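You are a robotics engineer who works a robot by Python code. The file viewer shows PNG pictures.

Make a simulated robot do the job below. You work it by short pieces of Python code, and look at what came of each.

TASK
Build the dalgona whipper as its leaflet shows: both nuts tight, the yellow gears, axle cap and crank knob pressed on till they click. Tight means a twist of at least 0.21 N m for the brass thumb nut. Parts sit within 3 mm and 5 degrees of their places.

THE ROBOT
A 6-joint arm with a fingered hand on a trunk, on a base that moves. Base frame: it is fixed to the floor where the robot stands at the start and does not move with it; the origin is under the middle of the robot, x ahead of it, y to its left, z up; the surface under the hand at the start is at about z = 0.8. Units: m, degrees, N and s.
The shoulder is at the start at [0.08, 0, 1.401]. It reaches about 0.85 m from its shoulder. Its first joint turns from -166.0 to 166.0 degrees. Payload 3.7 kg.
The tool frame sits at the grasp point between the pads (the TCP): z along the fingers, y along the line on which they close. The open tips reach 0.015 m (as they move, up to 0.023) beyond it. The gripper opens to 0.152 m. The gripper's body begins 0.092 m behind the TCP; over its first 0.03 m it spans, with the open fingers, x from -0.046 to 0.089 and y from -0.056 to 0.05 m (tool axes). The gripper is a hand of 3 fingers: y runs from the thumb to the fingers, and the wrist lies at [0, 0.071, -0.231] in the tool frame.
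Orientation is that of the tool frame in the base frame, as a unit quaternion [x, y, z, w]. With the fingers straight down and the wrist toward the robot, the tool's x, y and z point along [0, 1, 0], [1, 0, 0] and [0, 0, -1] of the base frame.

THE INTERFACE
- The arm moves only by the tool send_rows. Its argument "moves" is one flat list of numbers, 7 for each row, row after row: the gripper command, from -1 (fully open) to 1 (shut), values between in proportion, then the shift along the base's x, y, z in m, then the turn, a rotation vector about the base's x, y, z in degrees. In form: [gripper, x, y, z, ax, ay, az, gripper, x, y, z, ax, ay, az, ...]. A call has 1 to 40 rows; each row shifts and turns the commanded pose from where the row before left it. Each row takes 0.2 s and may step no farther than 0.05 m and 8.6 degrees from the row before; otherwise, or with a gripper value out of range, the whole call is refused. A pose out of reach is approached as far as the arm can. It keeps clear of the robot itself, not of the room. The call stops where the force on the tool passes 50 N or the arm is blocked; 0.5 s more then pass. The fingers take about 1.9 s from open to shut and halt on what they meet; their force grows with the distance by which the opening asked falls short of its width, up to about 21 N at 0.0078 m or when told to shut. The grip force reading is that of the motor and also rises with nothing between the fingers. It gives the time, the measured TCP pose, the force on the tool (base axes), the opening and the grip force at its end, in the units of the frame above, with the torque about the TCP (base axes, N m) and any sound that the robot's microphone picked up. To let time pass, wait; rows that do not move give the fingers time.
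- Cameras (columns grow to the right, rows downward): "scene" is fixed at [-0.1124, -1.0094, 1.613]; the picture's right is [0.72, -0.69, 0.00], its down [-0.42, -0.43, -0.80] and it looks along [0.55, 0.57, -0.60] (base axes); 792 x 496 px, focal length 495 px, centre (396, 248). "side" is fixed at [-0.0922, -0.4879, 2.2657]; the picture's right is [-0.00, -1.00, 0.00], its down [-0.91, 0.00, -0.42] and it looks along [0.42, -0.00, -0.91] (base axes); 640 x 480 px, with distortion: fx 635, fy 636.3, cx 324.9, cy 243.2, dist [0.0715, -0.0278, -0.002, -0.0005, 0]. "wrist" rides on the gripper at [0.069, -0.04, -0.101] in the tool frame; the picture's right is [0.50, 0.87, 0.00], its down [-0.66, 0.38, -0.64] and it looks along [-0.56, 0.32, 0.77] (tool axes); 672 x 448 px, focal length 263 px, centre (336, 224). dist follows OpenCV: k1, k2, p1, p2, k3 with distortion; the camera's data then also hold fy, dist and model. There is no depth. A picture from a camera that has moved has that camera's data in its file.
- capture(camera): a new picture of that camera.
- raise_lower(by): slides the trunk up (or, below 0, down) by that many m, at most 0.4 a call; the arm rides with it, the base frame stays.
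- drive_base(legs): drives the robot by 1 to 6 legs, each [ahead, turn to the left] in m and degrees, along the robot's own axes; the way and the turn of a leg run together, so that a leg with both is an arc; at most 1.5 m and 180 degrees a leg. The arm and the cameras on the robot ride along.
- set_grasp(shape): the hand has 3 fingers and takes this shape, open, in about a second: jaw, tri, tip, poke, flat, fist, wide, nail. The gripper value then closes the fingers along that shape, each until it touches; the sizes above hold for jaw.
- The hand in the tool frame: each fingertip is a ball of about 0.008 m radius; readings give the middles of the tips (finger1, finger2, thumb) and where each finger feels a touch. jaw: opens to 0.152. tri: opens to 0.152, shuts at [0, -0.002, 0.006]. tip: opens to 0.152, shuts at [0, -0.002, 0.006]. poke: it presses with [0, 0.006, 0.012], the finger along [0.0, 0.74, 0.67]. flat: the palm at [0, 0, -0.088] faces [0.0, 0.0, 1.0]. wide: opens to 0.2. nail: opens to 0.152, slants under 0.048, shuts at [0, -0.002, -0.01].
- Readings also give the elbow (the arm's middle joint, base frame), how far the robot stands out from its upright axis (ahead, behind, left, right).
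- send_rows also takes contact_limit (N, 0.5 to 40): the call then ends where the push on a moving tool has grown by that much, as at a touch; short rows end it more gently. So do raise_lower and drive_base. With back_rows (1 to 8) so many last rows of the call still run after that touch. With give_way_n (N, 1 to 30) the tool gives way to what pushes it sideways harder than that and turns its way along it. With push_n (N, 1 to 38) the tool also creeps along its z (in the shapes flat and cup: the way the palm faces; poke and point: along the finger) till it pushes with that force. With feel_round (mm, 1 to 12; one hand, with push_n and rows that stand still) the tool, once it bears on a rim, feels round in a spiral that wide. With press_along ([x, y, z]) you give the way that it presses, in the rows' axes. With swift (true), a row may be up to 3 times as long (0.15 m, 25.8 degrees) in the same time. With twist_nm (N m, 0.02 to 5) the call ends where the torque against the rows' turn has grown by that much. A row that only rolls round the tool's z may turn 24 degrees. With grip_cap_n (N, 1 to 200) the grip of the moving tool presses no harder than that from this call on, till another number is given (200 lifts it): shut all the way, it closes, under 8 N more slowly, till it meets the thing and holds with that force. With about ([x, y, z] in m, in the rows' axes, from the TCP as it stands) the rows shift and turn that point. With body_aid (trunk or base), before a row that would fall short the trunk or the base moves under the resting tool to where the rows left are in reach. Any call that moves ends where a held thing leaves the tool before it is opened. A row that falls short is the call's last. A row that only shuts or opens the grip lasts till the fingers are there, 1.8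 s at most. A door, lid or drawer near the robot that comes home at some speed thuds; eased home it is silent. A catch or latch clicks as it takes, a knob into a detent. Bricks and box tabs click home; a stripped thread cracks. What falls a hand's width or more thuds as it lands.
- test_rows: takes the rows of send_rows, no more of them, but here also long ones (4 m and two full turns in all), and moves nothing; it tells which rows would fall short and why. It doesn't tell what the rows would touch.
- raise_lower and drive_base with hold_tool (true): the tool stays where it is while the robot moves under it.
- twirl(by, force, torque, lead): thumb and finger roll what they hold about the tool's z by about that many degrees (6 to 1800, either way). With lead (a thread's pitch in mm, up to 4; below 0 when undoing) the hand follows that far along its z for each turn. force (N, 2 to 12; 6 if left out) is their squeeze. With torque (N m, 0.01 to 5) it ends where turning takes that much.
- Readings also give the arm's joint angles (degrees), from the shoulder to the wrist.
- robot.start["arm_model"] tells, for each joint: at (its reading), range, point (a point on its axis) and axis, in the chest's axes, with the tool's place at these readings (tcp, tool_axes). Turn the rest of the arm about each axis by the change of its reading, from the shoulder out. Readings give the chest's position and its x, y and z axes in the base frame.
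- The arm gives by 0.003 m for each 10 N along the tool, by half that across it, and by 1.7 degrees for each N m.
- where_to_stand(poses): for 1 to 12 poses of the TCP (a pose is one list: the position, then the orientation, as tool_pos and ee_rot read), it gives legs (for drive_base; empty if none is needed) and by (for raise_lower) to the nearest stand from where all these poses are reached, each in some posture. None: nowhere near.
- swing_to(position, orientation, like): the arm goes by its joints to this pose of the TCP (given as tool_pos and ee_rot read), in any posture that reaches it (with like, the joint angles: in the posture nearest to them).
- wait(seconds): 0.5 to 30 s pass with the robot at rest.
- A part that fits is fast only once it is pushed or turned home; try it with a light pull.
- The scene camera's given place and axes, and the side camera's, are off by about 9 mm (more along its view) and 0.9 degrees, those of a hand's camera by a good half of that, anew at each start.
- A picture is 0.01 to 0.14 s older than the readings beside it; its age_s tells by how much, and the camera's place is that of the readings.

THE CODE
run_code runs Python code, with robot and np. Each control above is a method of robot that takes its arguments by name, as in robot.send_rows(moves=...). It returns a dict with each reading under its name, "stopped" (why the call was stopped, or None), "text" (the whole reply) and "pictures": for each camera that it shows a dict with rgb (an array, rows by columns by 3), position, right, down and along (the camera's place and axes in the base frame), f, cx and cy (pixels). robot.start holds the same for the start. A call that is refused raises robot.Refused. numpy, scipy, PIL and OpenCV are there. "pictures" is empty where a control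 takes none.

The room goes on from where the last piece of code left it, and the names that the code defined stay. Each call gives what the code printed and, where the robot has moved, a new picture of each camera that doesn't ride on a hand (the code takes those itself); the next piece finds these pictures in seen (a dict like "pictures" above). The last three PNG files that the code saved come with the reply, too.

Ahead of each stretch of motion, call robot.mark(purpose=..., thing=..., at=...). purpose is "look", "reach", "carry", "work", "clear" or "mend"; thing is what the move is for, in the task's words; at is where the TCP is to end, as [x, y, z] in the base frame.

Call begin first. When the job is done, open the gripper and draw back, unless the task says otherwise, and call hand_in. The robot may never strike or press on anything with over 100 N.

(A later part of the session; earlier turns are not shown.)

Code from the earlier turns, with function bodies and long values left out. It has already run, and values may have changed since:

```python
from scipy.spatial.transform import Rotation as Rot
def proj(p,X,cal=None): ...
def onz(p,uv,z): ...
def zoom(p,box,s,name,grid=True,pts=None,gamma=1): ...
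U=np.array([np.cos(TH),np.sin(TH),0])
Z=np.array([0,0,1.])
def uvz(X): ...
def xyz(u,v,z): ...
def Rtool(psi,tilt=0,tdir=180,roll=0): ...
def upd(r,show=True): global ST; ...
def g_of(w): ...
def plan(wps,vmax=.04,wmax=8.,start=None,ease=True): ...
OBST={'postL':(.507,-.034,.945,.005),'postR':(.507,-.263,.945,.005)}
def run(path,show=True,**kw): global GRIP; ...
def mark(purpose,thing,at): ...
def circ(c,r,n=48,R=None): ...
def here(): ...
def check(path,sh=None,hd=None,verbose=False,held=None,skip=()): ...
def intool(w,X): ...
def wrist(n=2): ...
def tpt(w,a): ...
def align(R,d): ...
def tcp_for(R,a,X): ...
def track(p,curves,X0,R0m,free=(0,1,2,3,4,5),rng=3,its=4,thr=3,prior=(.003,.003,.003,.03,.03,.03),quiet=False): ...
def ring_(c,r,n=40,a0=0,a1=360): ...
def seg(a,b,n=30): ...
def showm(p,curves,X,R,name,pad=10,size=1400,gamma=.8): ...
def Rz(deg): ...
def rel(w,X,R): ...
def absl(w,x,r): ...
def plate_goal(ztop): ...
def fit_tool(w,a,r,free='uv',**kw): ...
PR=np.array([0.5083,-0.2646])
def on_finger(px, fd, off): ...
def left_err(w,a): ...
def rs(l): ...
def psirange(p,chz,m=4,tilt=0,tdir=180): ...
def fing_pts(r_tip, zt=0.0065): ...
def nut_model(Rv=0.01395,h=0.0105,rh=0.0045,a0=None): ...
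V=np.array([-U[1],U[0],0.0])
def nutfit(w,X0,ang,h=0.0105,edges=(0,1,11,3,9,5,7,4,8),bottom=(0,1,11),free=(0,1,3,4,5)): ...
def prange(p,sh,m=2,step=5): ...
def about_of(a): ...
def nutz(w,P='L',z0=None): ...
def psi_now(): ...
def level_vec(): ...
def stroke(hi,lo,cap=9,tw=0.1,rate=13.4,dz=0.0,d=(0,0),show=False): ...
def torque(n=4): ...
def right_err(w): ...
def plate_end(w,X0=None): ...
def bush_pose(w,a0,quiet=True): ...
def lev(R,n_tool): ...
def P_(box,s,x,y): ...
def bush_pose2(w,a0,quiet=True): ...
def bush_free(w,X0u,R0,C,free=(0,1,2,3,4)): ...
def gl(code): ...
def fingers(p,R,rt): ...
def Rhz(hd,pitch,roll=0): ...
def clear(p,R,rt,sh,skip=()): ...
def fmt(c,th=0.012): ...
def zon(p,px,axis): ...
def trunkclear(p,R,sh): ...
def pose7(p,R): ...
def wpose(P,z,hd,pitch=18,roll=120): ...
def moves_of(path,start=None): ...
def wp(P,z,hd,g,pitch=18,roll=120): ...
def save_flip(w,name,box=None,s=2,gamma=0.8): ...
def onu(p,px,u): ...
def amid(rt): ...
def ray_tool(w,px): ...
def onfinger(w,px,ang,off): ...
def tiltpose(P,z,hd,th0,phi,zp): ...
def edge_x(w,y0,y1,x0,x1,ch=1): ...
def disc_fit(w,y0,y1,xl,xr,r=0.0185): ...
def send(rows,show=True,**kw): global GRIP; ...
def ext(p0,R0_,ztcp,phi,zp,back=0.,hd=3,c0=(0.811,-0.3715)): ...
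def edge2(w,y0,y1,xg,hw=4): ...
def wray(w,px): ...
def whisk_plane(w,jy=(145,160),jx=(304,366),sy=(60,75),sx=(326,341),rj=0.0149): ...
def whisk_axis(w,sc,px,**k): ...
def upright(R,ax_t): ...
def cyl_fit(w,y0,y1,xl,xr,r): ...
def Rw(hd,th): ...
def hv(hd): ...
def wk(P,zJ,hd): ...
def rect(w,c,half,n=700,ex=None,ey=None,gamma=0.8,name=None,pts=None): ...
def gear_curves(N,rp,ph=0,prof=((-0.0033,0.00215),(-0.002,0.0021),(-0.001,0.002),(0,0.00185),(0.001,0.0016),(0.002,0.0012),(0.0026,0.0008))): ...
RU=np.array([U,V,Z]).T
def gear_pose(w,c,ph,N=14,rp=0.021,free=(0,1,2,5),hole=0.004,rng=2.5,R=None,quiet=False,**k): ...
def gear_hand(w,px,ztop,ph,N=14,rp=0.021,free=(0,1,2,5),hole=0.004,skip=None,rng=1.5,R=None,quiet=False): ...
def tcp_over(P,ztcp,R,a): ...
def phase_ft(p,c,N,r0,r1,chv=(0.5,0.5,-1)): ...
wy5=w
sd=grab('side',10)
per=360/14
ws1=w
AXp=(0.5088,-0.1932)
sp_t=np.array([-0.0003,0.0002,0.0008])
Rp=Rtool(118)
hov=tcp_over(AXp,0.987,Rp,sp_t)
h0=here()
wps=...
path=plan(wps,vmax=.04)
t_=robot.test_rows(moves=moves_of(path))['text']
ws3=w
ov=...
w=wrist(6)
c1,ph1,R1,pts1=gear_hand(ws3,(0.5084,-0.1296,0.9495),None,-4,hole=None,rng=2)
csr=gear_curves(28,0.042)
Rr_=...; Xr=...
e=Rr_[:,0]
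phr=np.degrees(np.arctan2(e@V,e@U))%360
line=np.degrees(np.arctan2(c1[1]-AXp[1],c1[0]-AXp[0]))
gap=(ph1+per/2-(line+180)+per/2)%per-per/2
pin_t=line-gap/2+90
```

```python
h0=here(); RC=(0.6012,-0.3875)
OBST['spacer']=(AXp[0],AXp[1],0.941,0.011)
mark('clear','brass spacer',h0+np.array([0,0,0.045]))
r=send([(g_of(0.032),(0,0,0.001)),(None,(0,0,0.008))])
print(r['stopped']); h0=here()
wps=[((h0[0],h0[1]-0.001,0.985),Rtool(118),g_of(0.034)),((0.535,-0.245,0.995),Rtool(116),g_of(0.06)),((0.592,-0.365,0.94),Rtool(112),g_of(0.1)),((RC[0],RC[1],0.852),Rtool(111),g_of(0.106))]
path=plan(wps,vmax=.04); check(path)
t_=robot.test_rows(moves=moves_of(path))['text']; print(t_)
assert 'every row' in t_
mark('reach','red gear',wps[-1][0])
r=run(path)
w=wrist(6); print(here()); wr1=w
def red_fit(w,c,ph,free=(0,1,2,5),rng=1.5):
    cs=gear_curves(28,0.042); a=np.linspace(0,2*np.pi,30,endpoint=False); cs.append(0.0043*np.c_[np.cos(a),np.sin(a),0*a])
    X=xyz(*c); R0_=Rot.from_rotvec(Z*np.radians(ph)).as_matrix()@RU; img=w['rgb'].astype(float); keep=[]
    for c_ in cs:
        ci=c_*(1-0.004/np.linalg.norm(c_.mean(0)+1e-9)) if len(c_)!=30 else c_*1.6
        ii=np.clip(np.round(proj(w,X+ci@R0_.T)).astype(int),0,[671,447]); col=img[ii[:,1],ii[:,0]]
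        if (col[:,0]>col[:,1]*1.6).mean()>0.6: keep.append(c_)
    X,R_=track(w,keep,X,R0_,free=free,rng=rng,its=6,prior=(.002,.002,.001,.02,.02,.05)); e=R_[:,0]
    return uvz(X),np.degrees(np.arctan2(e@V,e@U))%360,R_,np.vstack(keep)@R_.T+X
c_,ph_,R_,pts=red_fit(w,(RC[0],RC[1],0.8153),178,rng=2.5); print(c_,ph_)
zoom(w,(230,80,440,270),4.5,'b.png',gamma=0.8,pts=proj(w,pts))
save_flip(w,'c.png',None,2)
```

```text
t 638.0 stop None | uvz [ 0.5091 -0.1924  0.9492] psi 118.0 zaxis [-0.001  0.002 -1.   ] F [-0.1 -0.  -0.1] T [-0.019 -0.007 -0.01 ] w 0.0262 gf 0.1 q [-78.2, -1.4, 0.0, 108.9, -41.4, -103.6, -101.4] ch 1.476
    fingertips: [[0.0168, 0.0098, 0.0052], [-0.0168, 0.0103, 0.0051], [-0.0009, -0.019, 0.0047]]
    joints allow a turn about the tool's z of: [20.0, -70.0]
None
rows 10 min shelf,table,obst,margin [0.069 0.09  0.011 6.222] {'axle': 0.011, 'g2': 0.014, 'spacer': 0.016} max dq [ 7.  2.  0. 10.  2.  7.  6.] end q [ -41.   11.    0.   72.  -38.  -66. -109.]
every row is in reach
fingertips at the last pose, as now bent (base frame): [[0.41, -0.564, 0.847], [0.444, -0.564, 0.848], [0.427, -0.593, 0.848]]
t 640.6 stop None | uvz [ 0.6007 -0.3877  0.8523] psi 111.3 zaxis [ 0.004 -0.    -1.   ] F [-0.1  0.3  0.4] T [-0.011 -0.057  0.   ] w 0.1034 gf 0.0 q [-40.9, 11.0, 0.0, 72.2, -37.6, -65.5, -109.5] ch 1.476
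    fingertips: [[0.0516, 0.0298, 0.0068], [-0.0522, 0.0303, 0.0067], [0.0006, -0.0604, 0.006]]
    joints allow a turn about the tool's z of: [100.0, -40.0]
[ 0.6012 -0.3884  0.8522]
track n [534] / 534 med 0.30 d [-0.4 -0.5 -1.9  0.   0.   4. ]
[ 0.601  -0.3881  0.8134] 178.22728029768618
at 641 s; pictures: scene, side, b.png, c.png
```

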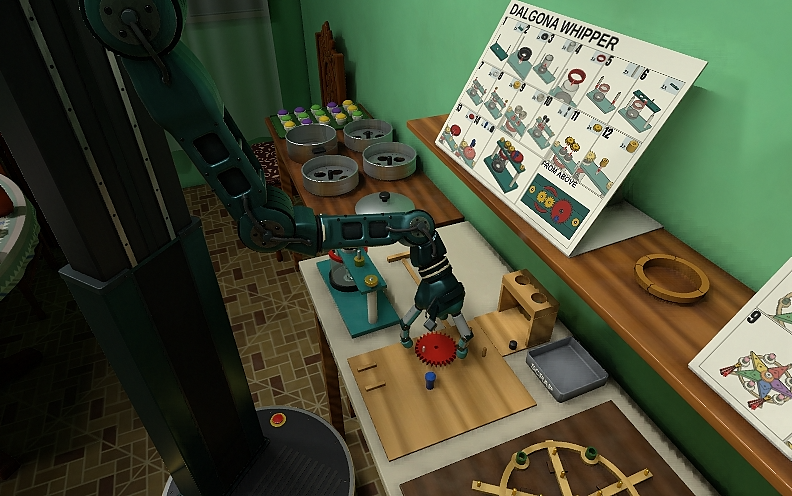

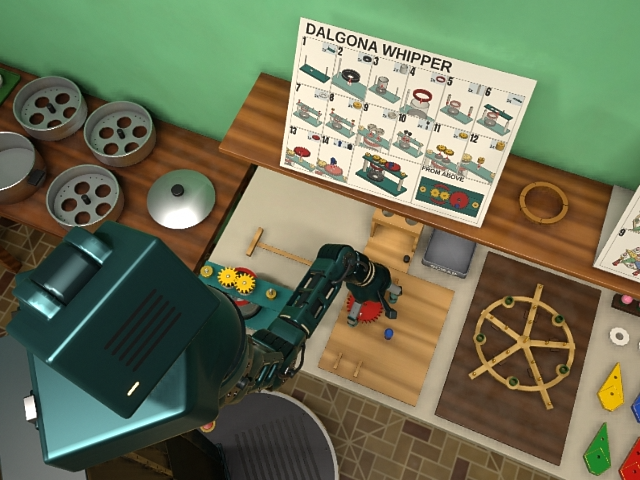

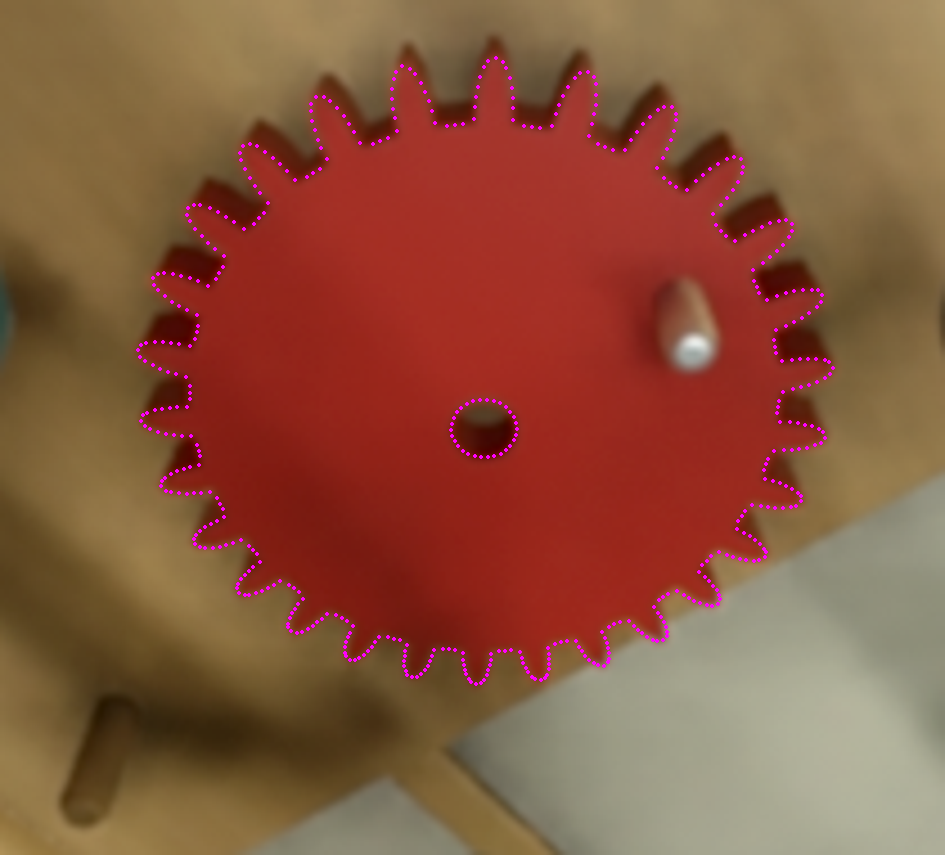

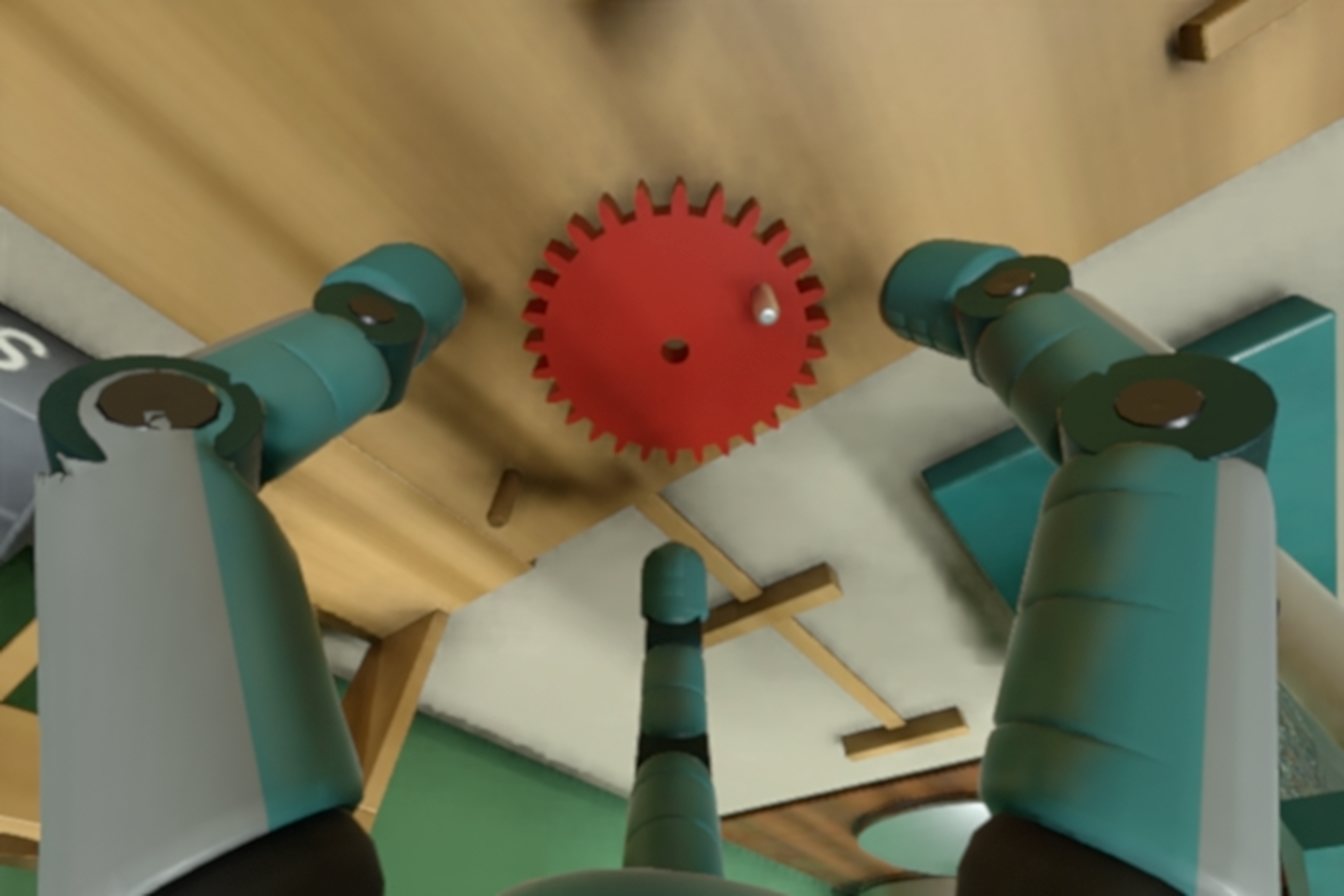

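```python
h0=here()
mark('reach','red gear',(0.601,-0.3882,0.8215))
r=send([(None,(-0.0003,0,-0.008)),(None,(0,0,-0.01))],show=False)
r=send([(None,(0,0,-0.004))]*2+[(None,(0,0,-0.003))]*3,contact_limit=3.5)
assert here()[2]<0.8235
r=send([(1,(0,0,0)),(None,(0,0,0))],grip_cap_n=12)
mark('carry','red gear',(AXp[0],AXp[1],0.985))
r=send([(None,(0,0,0.004)),(None,(0,0,0.008)),(None,(0,0,0.012))])
w=wrist(6); print(here()); wr2=w
c_,ph_,R_,pts=red_fit(w,(*here()[:2],here()[2]-0.0072),178,rng=3); print(c_,ph_)
zoom(w,(210,100,460,290),4,'b.png',gamma=0.8,pts=proj(w,pts))
```

```text
t 643.1 stop stopped in row 5: the force on the tool changed by as much as was asked; the commanded pose now lies on the row's line, as far along as the tool got | uvz [ 0.6015 -0.3874  0.8215] psi 111.3 zaxis [ 0.003 -0.001 -1.   ] F [0.1 0.7 0.8] T [-0.011  0.028  0.03 ] w 0.1037 gf 0.0 q [-41.0, 13.2, 0.0, 62.1, -40.2, -59.4, -103.9] ch 1.476
    fingertips: [[0.0541, 0.0316, 0.006], [-0.0528, 0.0296, 0.0063], [0.0006, -0.0604, 0.006]]
    touch: [[0.0549, 0.0319, 0.0157], -, -]
    joints allow a turn about the tool's z of: [60.0, -40.0]
    stopped in row 5: the force on the tool changed by as much as was asked; the commanded pose now lies on the row's line, as far along as the tool got
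t 644.9 stop None | uvz [ 0.6014 -0.3879  0.8228] psi 111.3 zaxis [ 0.007 -0.002 -1.   ] F [0.3 0.2 3. ] T [ 0.091 -0.073  0.05 ] w 0.0813 gf 12.0 q [-41.0, 13.1, 0.0, 62.4, -40.2, -59.4, -104.0] ch 1.478
    mean force: [-0.27, 0.03, 1.09]
    fingertips: [[0.0414, 0.0241, 0.0054], [-0.042, 0.0236, 0.0049], [0.0007, -0.05, 0.0061]]
    touch: [[0.0388, 0.0233, 0.0085], [-0.0378, 0.0198, 0.008], [-0.0005, -0.0454, 0.0085]]
    joints allow a turn about the tool's z of: [60.0, -40.0]
t 645.8 stop None | uvz [ 0.5993 -0.387   0.8458] psi 111.3 zaxis [ 0.005 -0.002 -1.   ] F [ 0.7 -0.6 -1.1] T [-0.006 -0.013  0.   ] w 0.0708 gf 12.2 q [-41.0, 11.0, 0.0, 70.7, -38.1, -64.3, -108.4] ch 1.478
    fingertips: [[0.0384, 0.0214, 0.0052], [-0.0353, 0.0216, 0.0057], [-0.0005, -0.0429, 0.0064]]
    touch: [[0.0401, 0.0191, 0.0155], [-0.0346, 0.0239, 0.0148], [0.0017, -0.0465, 0.0145]]
    joints allow a turn about the tool's z of: [90.0, -40.0]
[ 0.5999 -0.387   0.8461]
track n [130] / 276 med 0.58 d [  3.2   3.   -5.9   0.    0.  -11. ]
[ 0.6019 -0.3831  0.833 ] 177.37140389888472
at 646 s; pictures: scene, side, b.png
```

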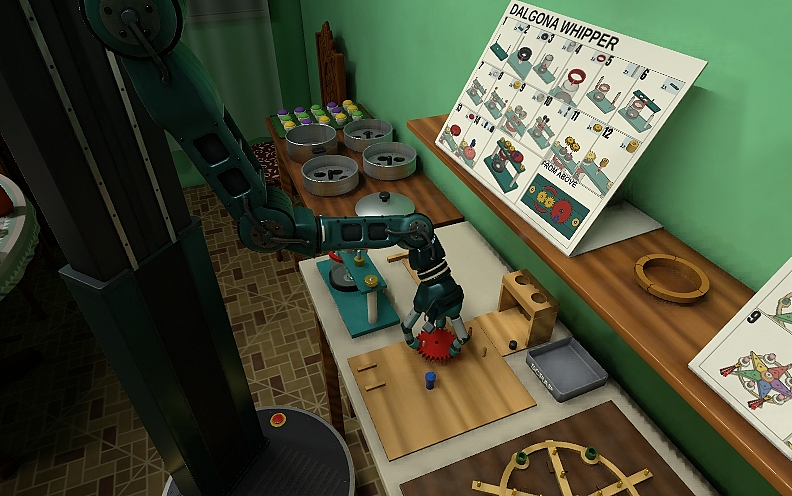

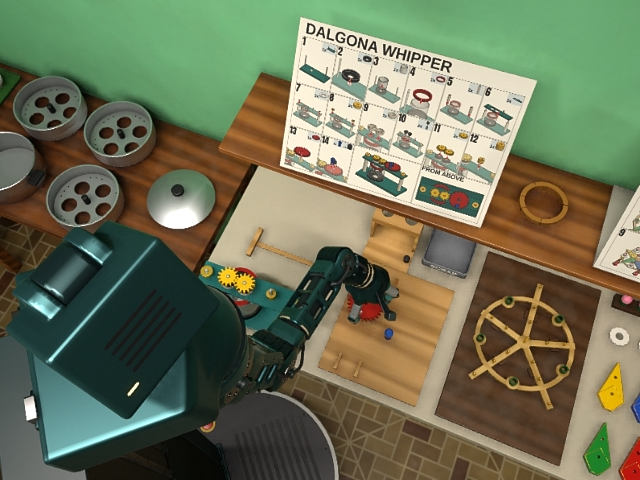

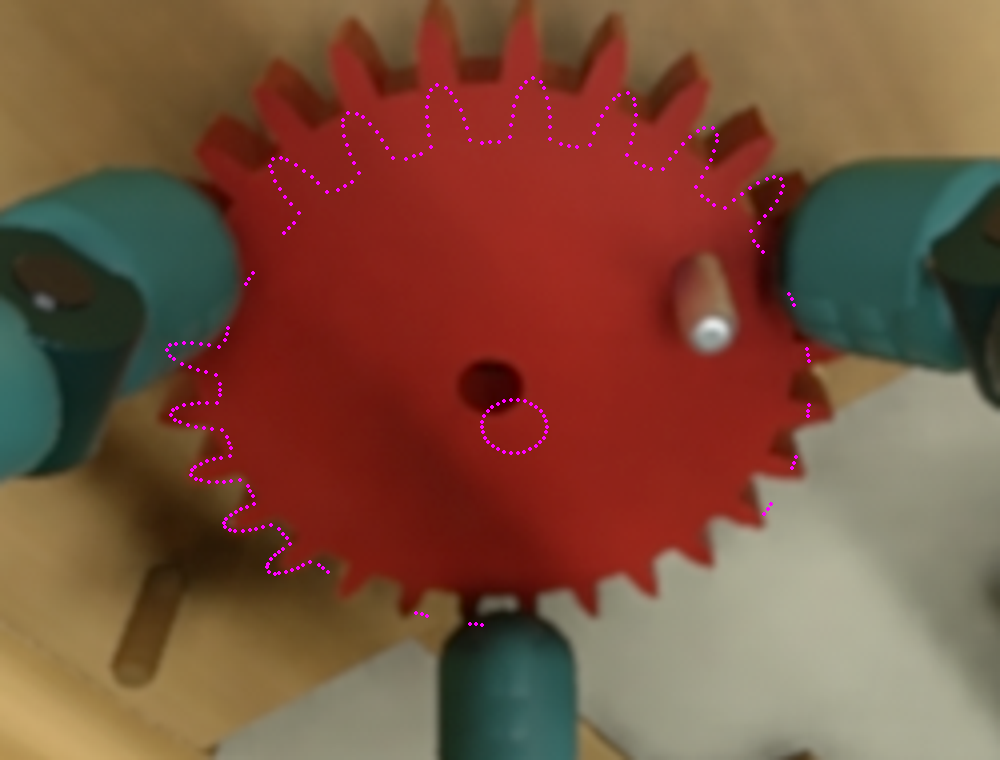

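```python
mark('mend','red gear',(0.6005,-0.3875,0.8285))
r=send([(None,(0.0005,-0.0003,-0.005)),(None,(0,0,-0.005)),(None,(0,0,-0.004)),(None,(0,0,-0.003)),(None,(0,0,-0.003)),(None,(0,0,-0.002))],contact_limit=2.5)
r=send([(g_of(0.098),(0,0,0))])
w=wrist(6); print(here()); wr3=w
X0=onz(w,(336,196),0.8145)
zoom(w,(210,90,460,290),4,'b.png',gamma=0.8)
```

```text
t 647.4 stop stopped in row 6: the force on the tool changed by as much as was asked; the commanded pose now lies on the row's line, as far along as the tool got | uvz [ 0.6022 -0.3891  0.8302] psi 111.3 zaxis [ 0.005 -0.002 -1.   ] F [-0.5  0.  -0.7] T [-0.002 -0.022  0.02 ] w 0.0709 gf 11.7 q [-41.0, 12.7, 0.0, 64.6, -39.6, -60.9, -105.3] ch 1.478
    fingertips: [[0.0384, 0.0214, 0.0052], [-0.0353, 0.0216, 0.0057], [-0.0005, -0.0429, 0.0064]]
    touch: [[0.0399, 0.019, 0.0151], [-0.0353, 0.0238, 0.0151], [0.0028, -0.0468, 0.0137]]
    joints allow a turn about the tool's z of: [70.0, -40.0]
    stopped in row 6: the force on the tool changed by as much as was asked; the commanded pose now lies on the row's line, as far along as the tool got
t 648.4 stop None | uvz [ 0.601  -0.388   0.8297] psi 111.3 zaxis [ 0.004 -0.    -1.   ] F [-0.4  0.6 -0.1] T [-0.019 -0.007  0.03 ] w 0.0971 gf 0.1 q [-41.0, 12.5, 0.0, 64.8, -39.5, -60.9, -105.4] ch 1.478
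    mean force: [0.18, 0.2, -0.17]
    fingertips: [[0.0507, 0.0294, 0.0063], [-0.0495, 0.0285, 0.0062], [-0.0007, -0.0578, 0.0065]]
    joints allow a turn about the tool's z of: [70.0, -40.0]
[ 0.6013 -0.3883  0.8297]
at 648 s; pictures: scene, side, b.png
```

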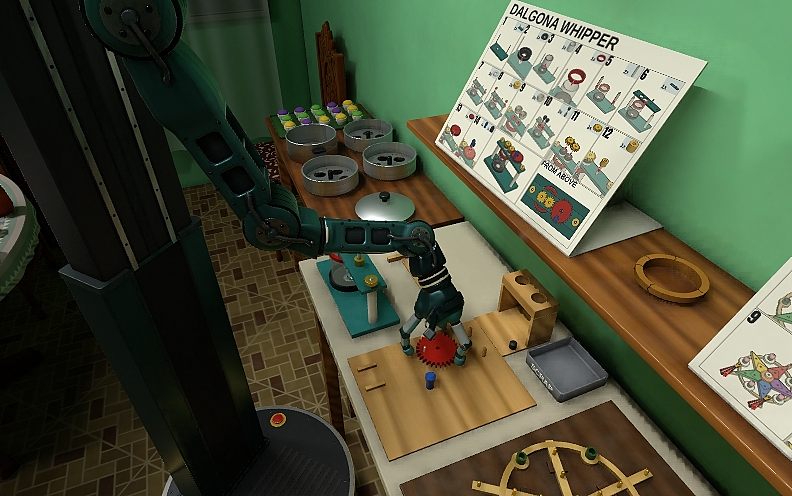

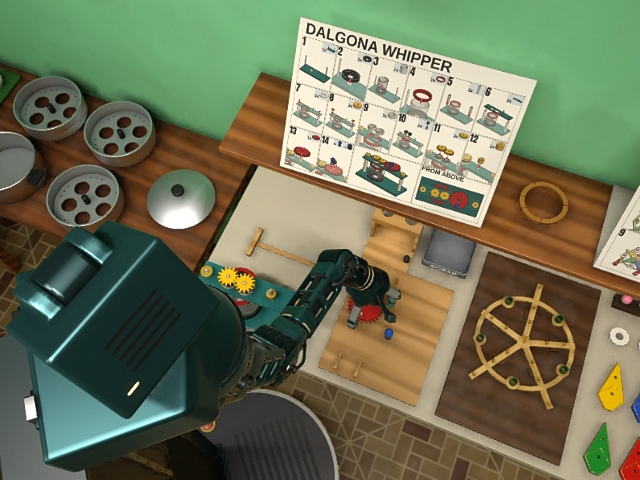

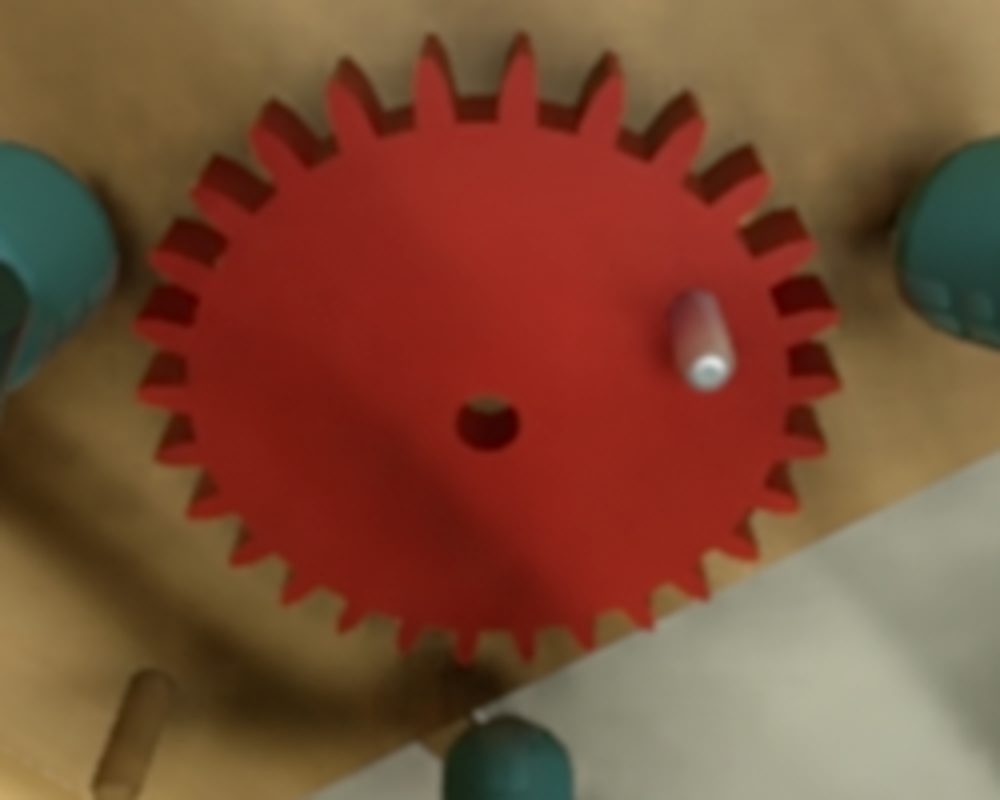

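```python
X0=uvz(onz(w,(210+488/4-.5,90+424/4-.5),0.8143)); print(X0)
for ph0 in (176,180,183):
    c_,ph_,R_,pts=red_fit(w,X0,ph0); print(c_,ph_)
print(phase_ft(w,c_,28,0.04,0.044,(1,0,0)))
pb=uvz(onz(w,(210+698/4-.5,90+322/4-.5),c_[2])); print('pin base',pb,np.degrees(np.arctan2(*(pb-c_)[[1,0]]))%360,np.linalg.norm(pb-c_))
```

```text
[ 0.6026 -0.3905  0.8143]
track n [534] / 534 med 0.30 d [ -0.4  -0.2   0.7   0.    0.  -27.6]
[ 0.6023 -0.3909  0.815 ] 174.4188485392668
track n [252] / 534 med 0.70 d [-6.5 -2.7 11.   0.   0.  21.9]
[ 0.5975 -0.3954  0.8253] 181.25396725693602
track n [319] / 534 med 0.80 d [ -1.9  -1.    3.8   0.    0.  -38. ]
[ 0.6012 -0.3922  0.8181] 180.82057526698148
(np.float64(-5.9), np.float64(8.6))
pin base [ 0.5727 -0.3882  0.8181] 171.99213482814153 0.028852744637988165
at 648 s; pictures: none, as the robot has not moved
```

```python
h0=here(); d=np.array([0.6022,-0.3907])-h0[:2]
mark('mend','red gear',(0.6022,-0.3907,0.82))
r=send([(None,(d[0]*.6,d[1]*.6,-0.002),(0,0,-2.5)),(g_of(0.094),(d[0]*.4,d[1]*.4,-0.003),(0,0,-1.4))],show=False)
r=send([(None,(0,0,0))]*4,push_n=10)
r=send([(1,(0,0,0)),(None,(0,0,0)),(None,(0,0,0))],grip_cap_n=8,push_n=10)
w=wrist(6); print(here()); wr4=w
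c_,ph_,R_,pts=red_fit(w,(0.6023,-0.3909,0.815),174.4,rng=2); print(c_,ph_,intool(w,c_))
zoom(w,(200,100,470,300),4,'b.png',gamma=0.8,pts=proj(w,pts))
```

```text
t 650.5 stop None | uvz [ 0.6039 -0.3911  0.8215] psi 107.3 zaxis [ 0.002  0.005 -1.   ] F [-1.7  0.1 11.2] T [0.253 0.18  0.06 ] w 0.0929 gf 0.1 q [-40.7, 15.2, 0.0, 58.9, -40.9, -60.9, -100.1] ch 1.478
    mean force: [-1.05, 0.26, 7.59]
    fingertips: [[0.0483, 0.0287, 0.0061], [-0.0464, 0.0271, 0.006], [-0.0002, -0.0551, 0.0068]]
    touch: [[0.0498, 0.0265, 0.0153], [-0.0492, 0.028, 0.0145], -]
    joints allow a turn about the tool's z of: [50.0, -50.0]
t 652.0 stop None | uvz [ 0.6044 -0.3894  0.8203] psi 107.1 zaxis [ 0.001  0.003 -1.   ] F [-0.1  1.1  9.1] T [ 0.237  0.195 -0.03 ] w 0.0845 gf 8.4 q [-40.8, 15.2, 0.0, 58.8, -40.9, -61.0, -100.0] ch 1.477
    mean force: [-0.01, 0.87, 9.31]
    fingertips: [[0.0464, 0.0267, 0.0058], [-0.0438, 0.0247, 0.0055], [-0.0005, -0.0473, 0.0062]]
    touch: [[0.0491, 0.0268, 0.0145], [-0.0445, 0.025, 0.0136], -]
    joints allow a turn about the tool's z of: [50.0, -50.0]
[ 0.6052 -0.3902  0.8207]
track n [300] / 534 med 0.72 d [-1.6 -0.5  6.3  0.   0.   0.3]
[ 0.6009 -0.392   0.8213] 174.41968399657105 [ 0.0046 -0.0005 -0.0006]
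at 652 s; pictures: scene, side, b.png
```

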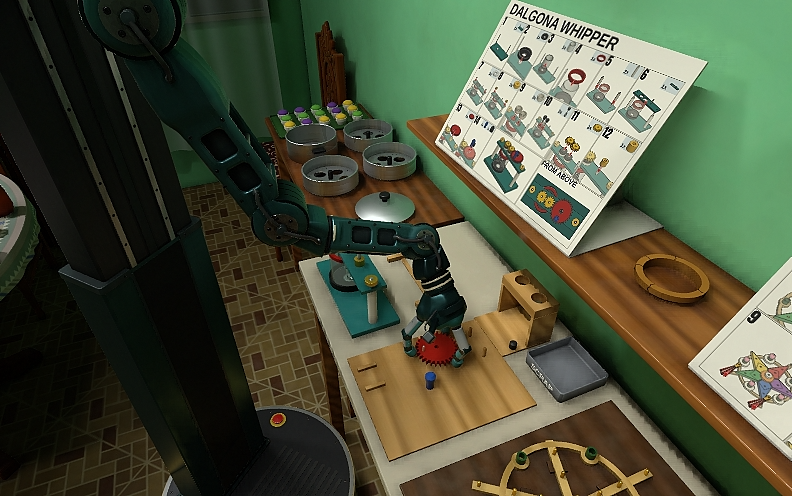

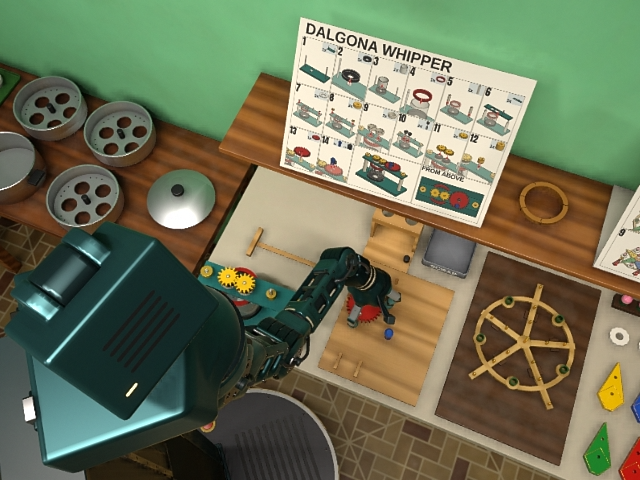

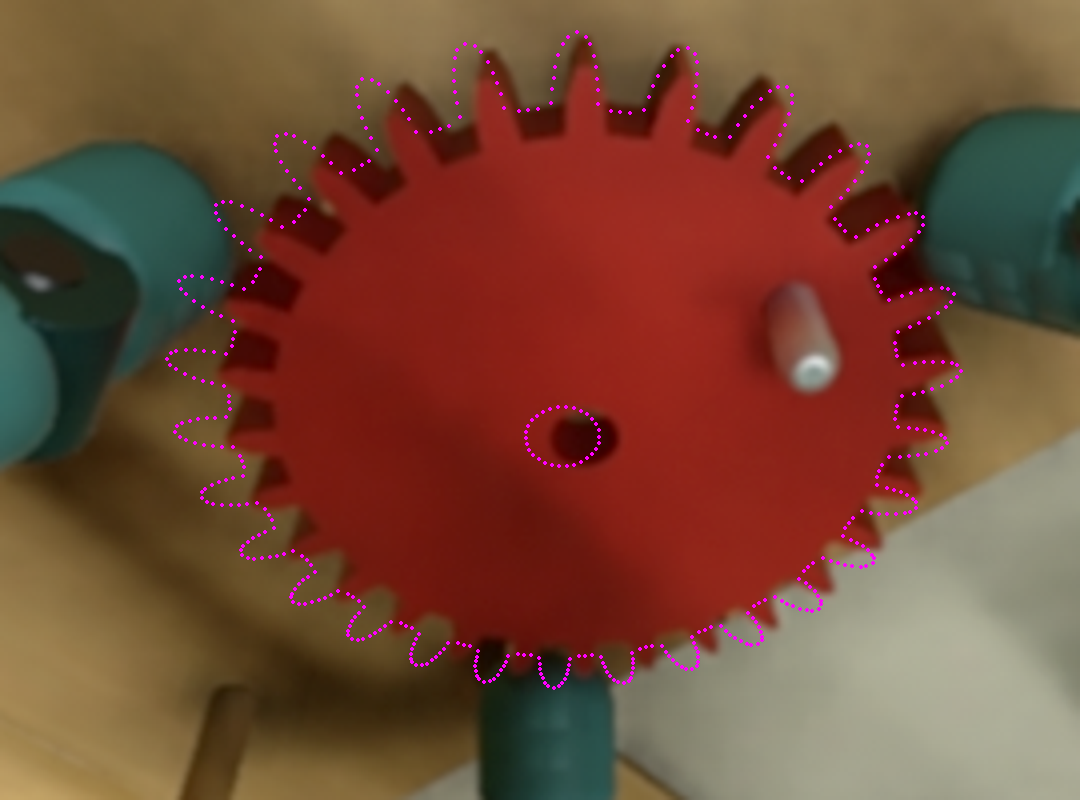

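```python
r=send([(1,(0,0,0)),(None,(0,0,0)),(None,(0,0,0)),(None,(0,0,0))],grip_cap_n=10,push_n=5)
w=wrist(6); print(here()); wr4=w
zoom(w,(200,100,470,300),4,'b.png',gamma=0.8)
```

```text
t 653.2 stop None | uvz [ 0.603  -0.3909  0.8218] psi 106.9 zaxis [ 0.  0. -1.] F [-0.6  1.   5. ] T [ 0.093  0.067 -0.08 ] w 0.0794 gf 10.1 q [-40.9, 14.8, 0.0, 59.4, -41.1, -61.2, -99.8] ch 1.477
    mean force: [0.28, 1.14, 6.06]
    fingertips: [[0.0453, 0.0266, 0.0065], [-0.0439, 0.0252, 0.0058], [0.0005, -0.0454, 0.0063]]
    touch: [[0.0412, 0.0247, 0.0091], [-0.0393, 0.0235, 0.0082], [-0.0031, -0.0399, 0.0074]]
    joints allow a turn about the tool's z of: [50.0, -50.0]
[ 0.6031 -0.3907  0.8217]
at 653 s; pictures: scene, side, b.png
```

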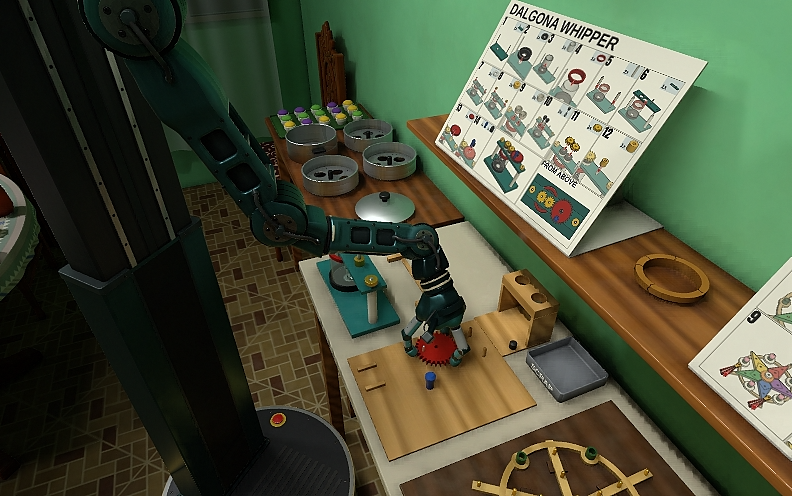

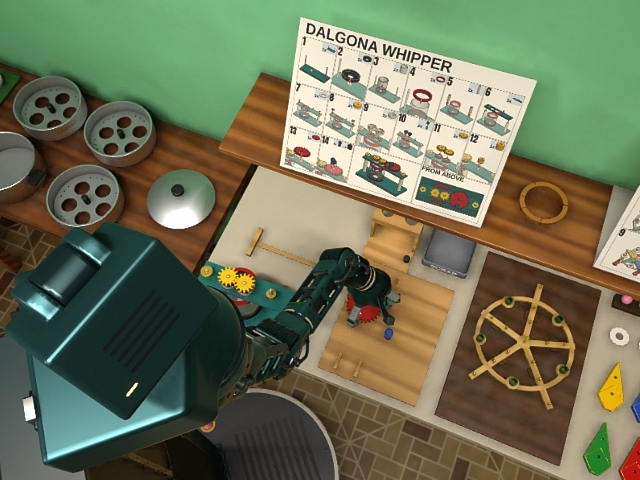

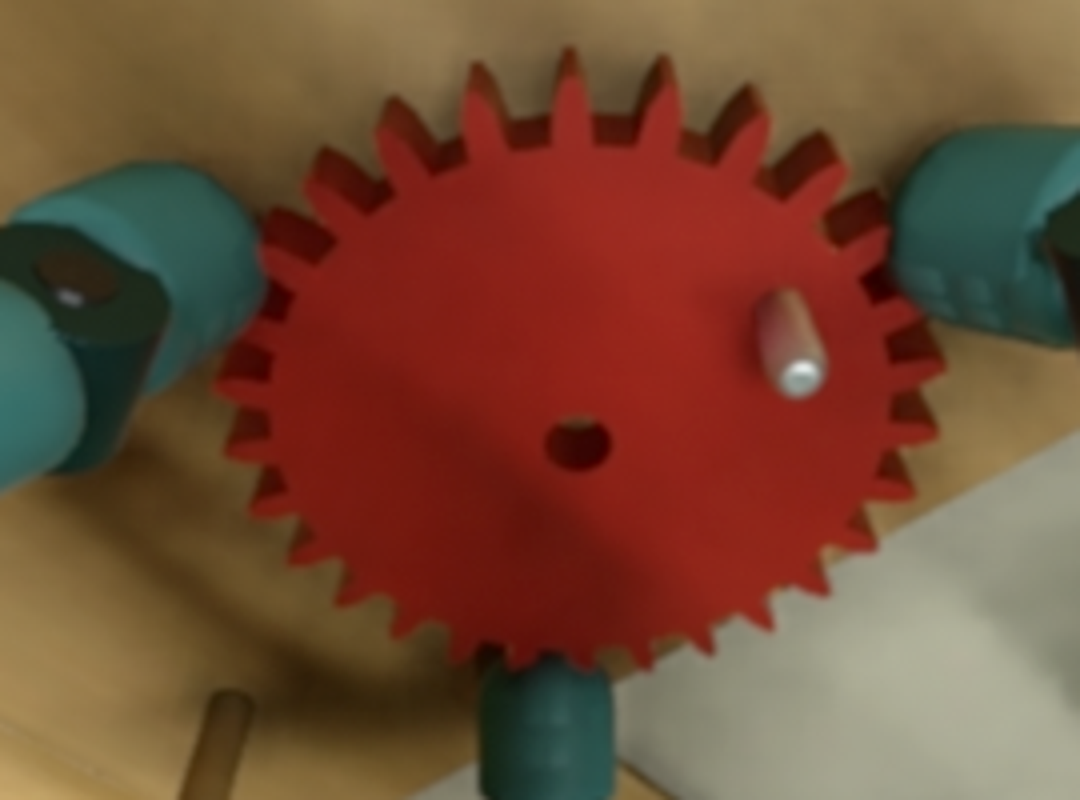

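```python
mark('carry','red gear',here()+np.array([0,0,0.013]))
r=send([(None,(0,0,0.003)),(None,(0,0,0.004)),(None,(0,0,0.006)),(None,(0,0,0)),(None,(0,0,0))])
w=wrist(6); print(here()); wr5=w
zoom(w,(200,100,470,300),4,'b.png',gamma=0.8)
```

```text
t 654.7 stop None | uvz [ 0.6023 -0.3908  0.8329] psi 107.1 zaxis [ 0.003 -0.001 -1.   ] F [-0.5  0.5 -1.5] T [ 0.006  0.013 -0.04 ] w 0.0775 gf 9.8 q [-41.0, 13.5, 0.0, 64.1, -40.1, -63.7, -102.1] ch 1.477
    mean force: [-0.15, 0.35, -0.6]
    fingertips: [[0.044, 0.0248, 0.0055], [-0.0413, 0.0244, 0.006], [-0.0001, -0.0448, 0.0053]]
    touch: [[0.0392, 0.0251, 0.0086], [-0.0384, 0.0226, 0.0082], [-0.0009, -0.0394, 0.0078]]
    joints allow a turn about the tool's z of: [70.0, -50.0]
[ 0.6023 -0.3906  0.8328]
at 655 s; pictures: scene, side, b.png
```

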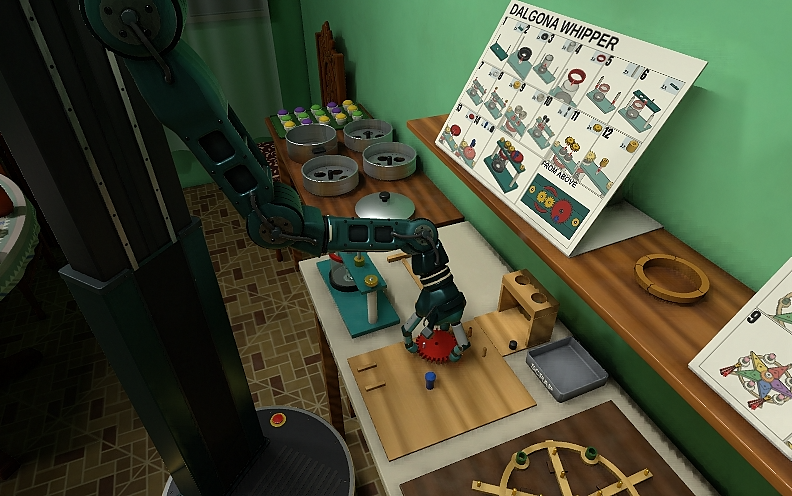

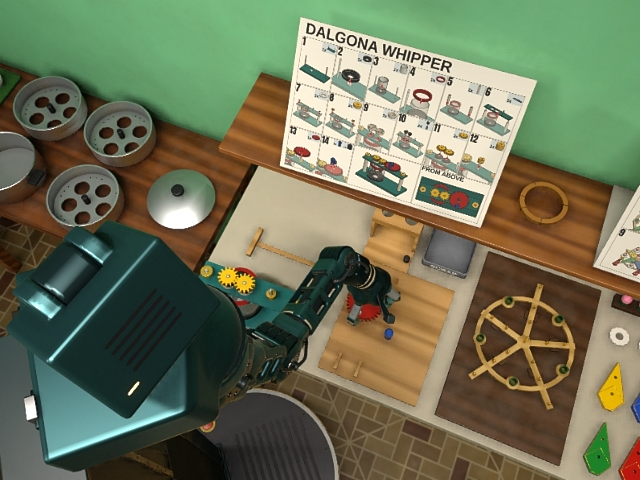

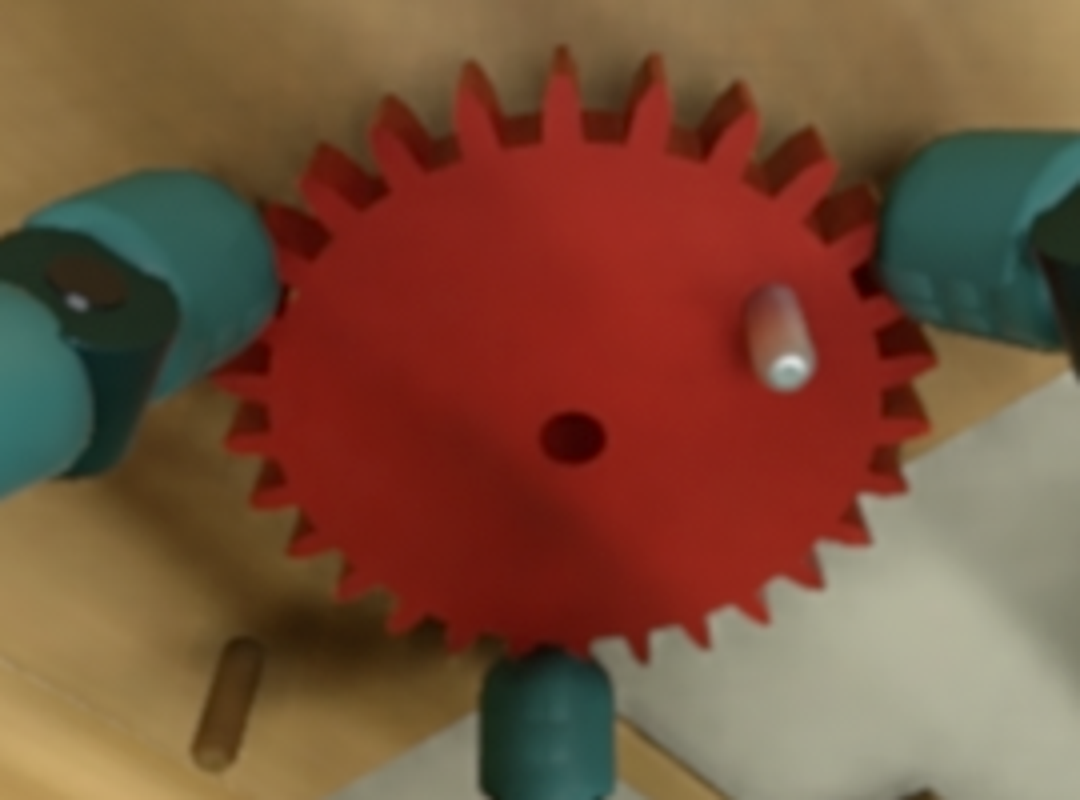

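```python
def red_hand(w,px,ph):
    X0=uvz(onz(w,px,uvz(w['tool'][0])[2]-0.0085))
    c_,ph_,R_,pts=red_fit(w,X0,ph); c_,ph_,R_,pts=red_fit(w,c_,ph_,free=(0,1,2,3,4,5))
    return c_,ph_,R_,pts
c_,ph_,R_,pts=red_hand(w,(200+573/4-.5,100+438/4-.5),174); print(c_,ph_,intool(w,c_),uvz(R_[:,2]))
r=upd(robot.wait(seconds=1.0))
w=wrist(6); wr6=w
c_,ph_,R_,pts=red_hand(w,(200+573/4-.5,100+438/4-.5),174); print(c_,ph_,intool(w,c_),uvz(R_[:,2]))
import cv2
a=wr5['rgb'][130:250,280:400,0].astype(np.float32); b=w['rgb'][130:250,280:400,0].astype(np.float32)
print(cv2.phaseCorrelate(a,b,cv2.createHanningWindow(a.shape[::-1],cv2.CV_32F)))
zoom(w,(200,100,470,300),4,'b.png',gamma=0.8,pts=proj(w,pts))
```

```text
track n [287] / 519 med 0.82 d [ -3.9  -2.1   6.7   0.    0.  -49.9]
track n [188] / 369 med 0.86 d [ -3.2  -1.6   5.2  -3.3 -25.1  -8.8]
[ 0.5963 -0.3923  0.8362] 170.6305211074672 [ 0.0063  0.0001 -0.0034] [-0.0247 -0.0056  0.9997]
t 655.7 stop None | uvz [ 0.602  -0.3907  0.8326] psi 107.1 zaxis [ 0.003 -0.001 -1.   ] F [-0.7 -0.2 -0.8] T [-0.009 -0.004  0.01 ] w 0.077 gf 9.7 q [-41.0, 13.5, 0.0, 64.1, -40.1, -63.7, -102.1] ch 1.477
    mean force: [-0.09, -0.18, -0.65]
    fingertips: [[0.0425, 0.025, 0.0062], [-0.0413, 0.0244, 0.006], [-0.0007, -0.0436, 0.0051]]
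    touch: [[0.0393, 0.0246, 0.0075], [-0.0391, 0.023, 0.0078], [-0.0014, -0.0401, 0.0086]]
track n [289] / 504 med 0.80 d [ -3.8  -2.    6.3   0.    0.  -49.9]
track n [198] / 384 med 0.83 d [ -3.1  -1.7   5.   -8.2   1.3 -14.8]
[ 0.5961 -0.3923  0.8353] 170.29233673637117 [ 0.0061  0.     -0.0028] [-0.0016  0.0082  1.    ]
((-0.16938005240047005, -0.30552003840527675), 1.0030476083358129)
at 656 s; pictures: scene, side, b.png
```

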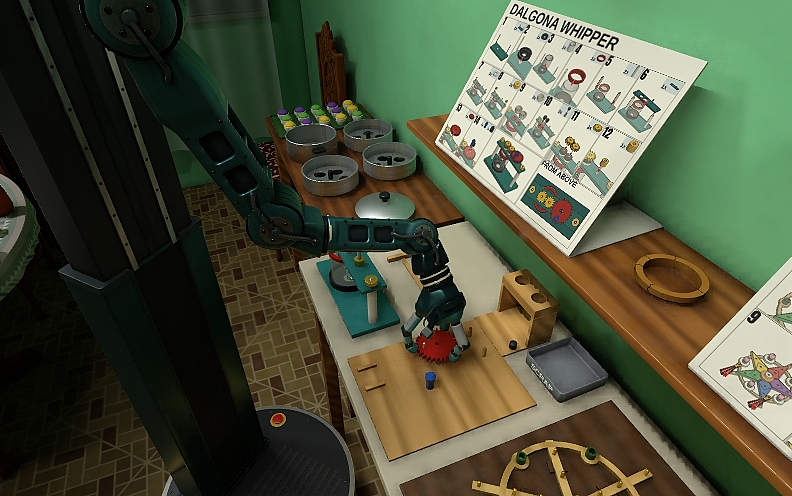

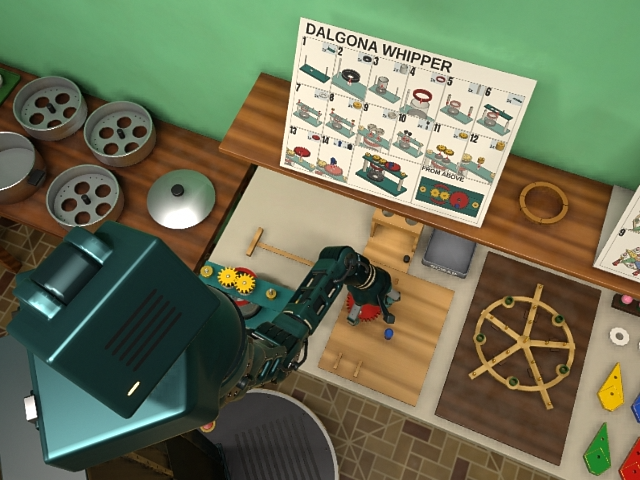

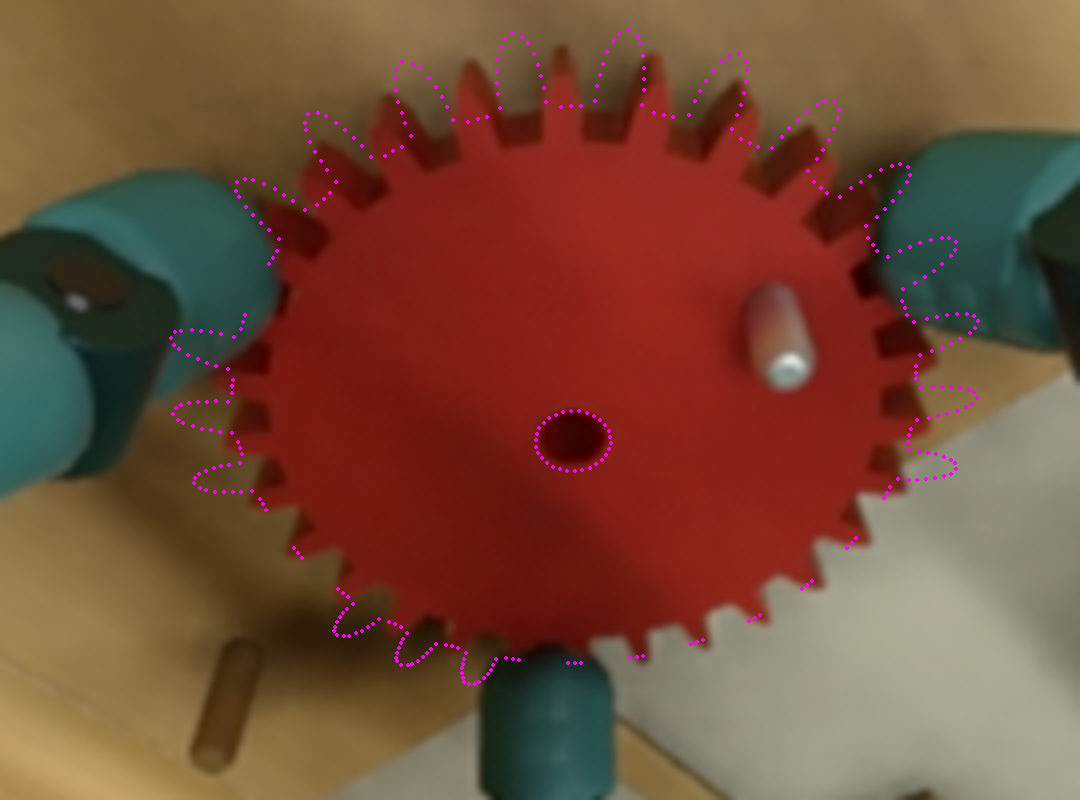

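```python
def shift_(w1,w2):
    a=w1['rgb'][150:240,300:400,0].astype(np.float32); b=w2['rgb'][150:240,300:400,0].astype(np.float32)
    a=(a-a.mean())/a.std(); b=(b-b.mean())/b.std()
    M=np.eye(2,3,dtype=np.float32); cv2.findTransformECC(a,b,M,cv2.MOTION_TRANSLATION,(3,100,1e-6),None,3); return M[:,2].round(2)
print(shift_(wr4,wr5),shift_(wr5,wr6))
r=send([(1,(0,0,0.004)),(None,(0,0,0.007)),(None,(0,0,0.007)),(None,(0,0,0.004))],grip_cap_n=5)
w=wrist(6); wr7=w; print(shift_(wr6,wr7))
def red_hand(w,px):
    X0=uvz(onz(w,px,uvz(w['tool'][0])[2]-0.0085))
    ph=phase_ft(w,X0,28,0.04,0.044,(1,-1,0))[0]; ph=178+((ph-178+per/4)%(per/2)-per/4)
    c_,ph_,R_,pts=red_fit(w,X0,ph); c_,ph_,R_,pts=red_fit(w,c_,ph_,free=(0,1,2,3,4,5))
    return c_,ph_,R_,pts
c_,ph_,R_,pts=red_hand(w,(200+573/4-.5,100+437/4-.5)); print(c_,ph_,intool(w,c_),uvz(R_[:,2]))
zoom(w,(200,100,470,300),4,'b.png',gamma=0.8,pts=proj(w,pts))
```

```text
[-1.87 -1.64] [-0.07 -0.2 ]
t 657.2 stop stopped in row 4: the held thing left the tool; the commanded pose is now the measured one | uvz [ 0.6027 -0.3905  0.8537] psi 107.1 zaxis [ 0.003 -0.001 -1.   ] F [ 0.4 -0.5  0. ] T [-0.009 -0.004  0.01 ] w 0.0573 gf 5.3 q [-40.8, 12.4, 0.0, 70.4, -38.6, -67.7, -105.8] ch 1.477
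    fingertips: [[0.0322, 0.017, 0.0048], [-0.0285, 0.0169, 0.0049], [-0.0007, -0.0335, 0.005]]
    joints allow a turn about the tool's z of: [100.0, -50.0]
    stopped in row 4: the held thing left the tool; the commanded pose is now the measured one
[-25.87  -9.81]
track n [32] / 159 med 0.40 d [-0.2  0.4 -0.1  0.   0.   0.9]
track n [36] / 174 med 0.50 d [-3.   1.5  3.1  2.2 10.8 61.4]
[ 0.5985 -0.3861  0.848 ] 181.6665241527442 [0.0028 0.0058 0.0055] [0.0108 0.002  0.9999]
at 658 s; pictures: scene, side, b.png
```

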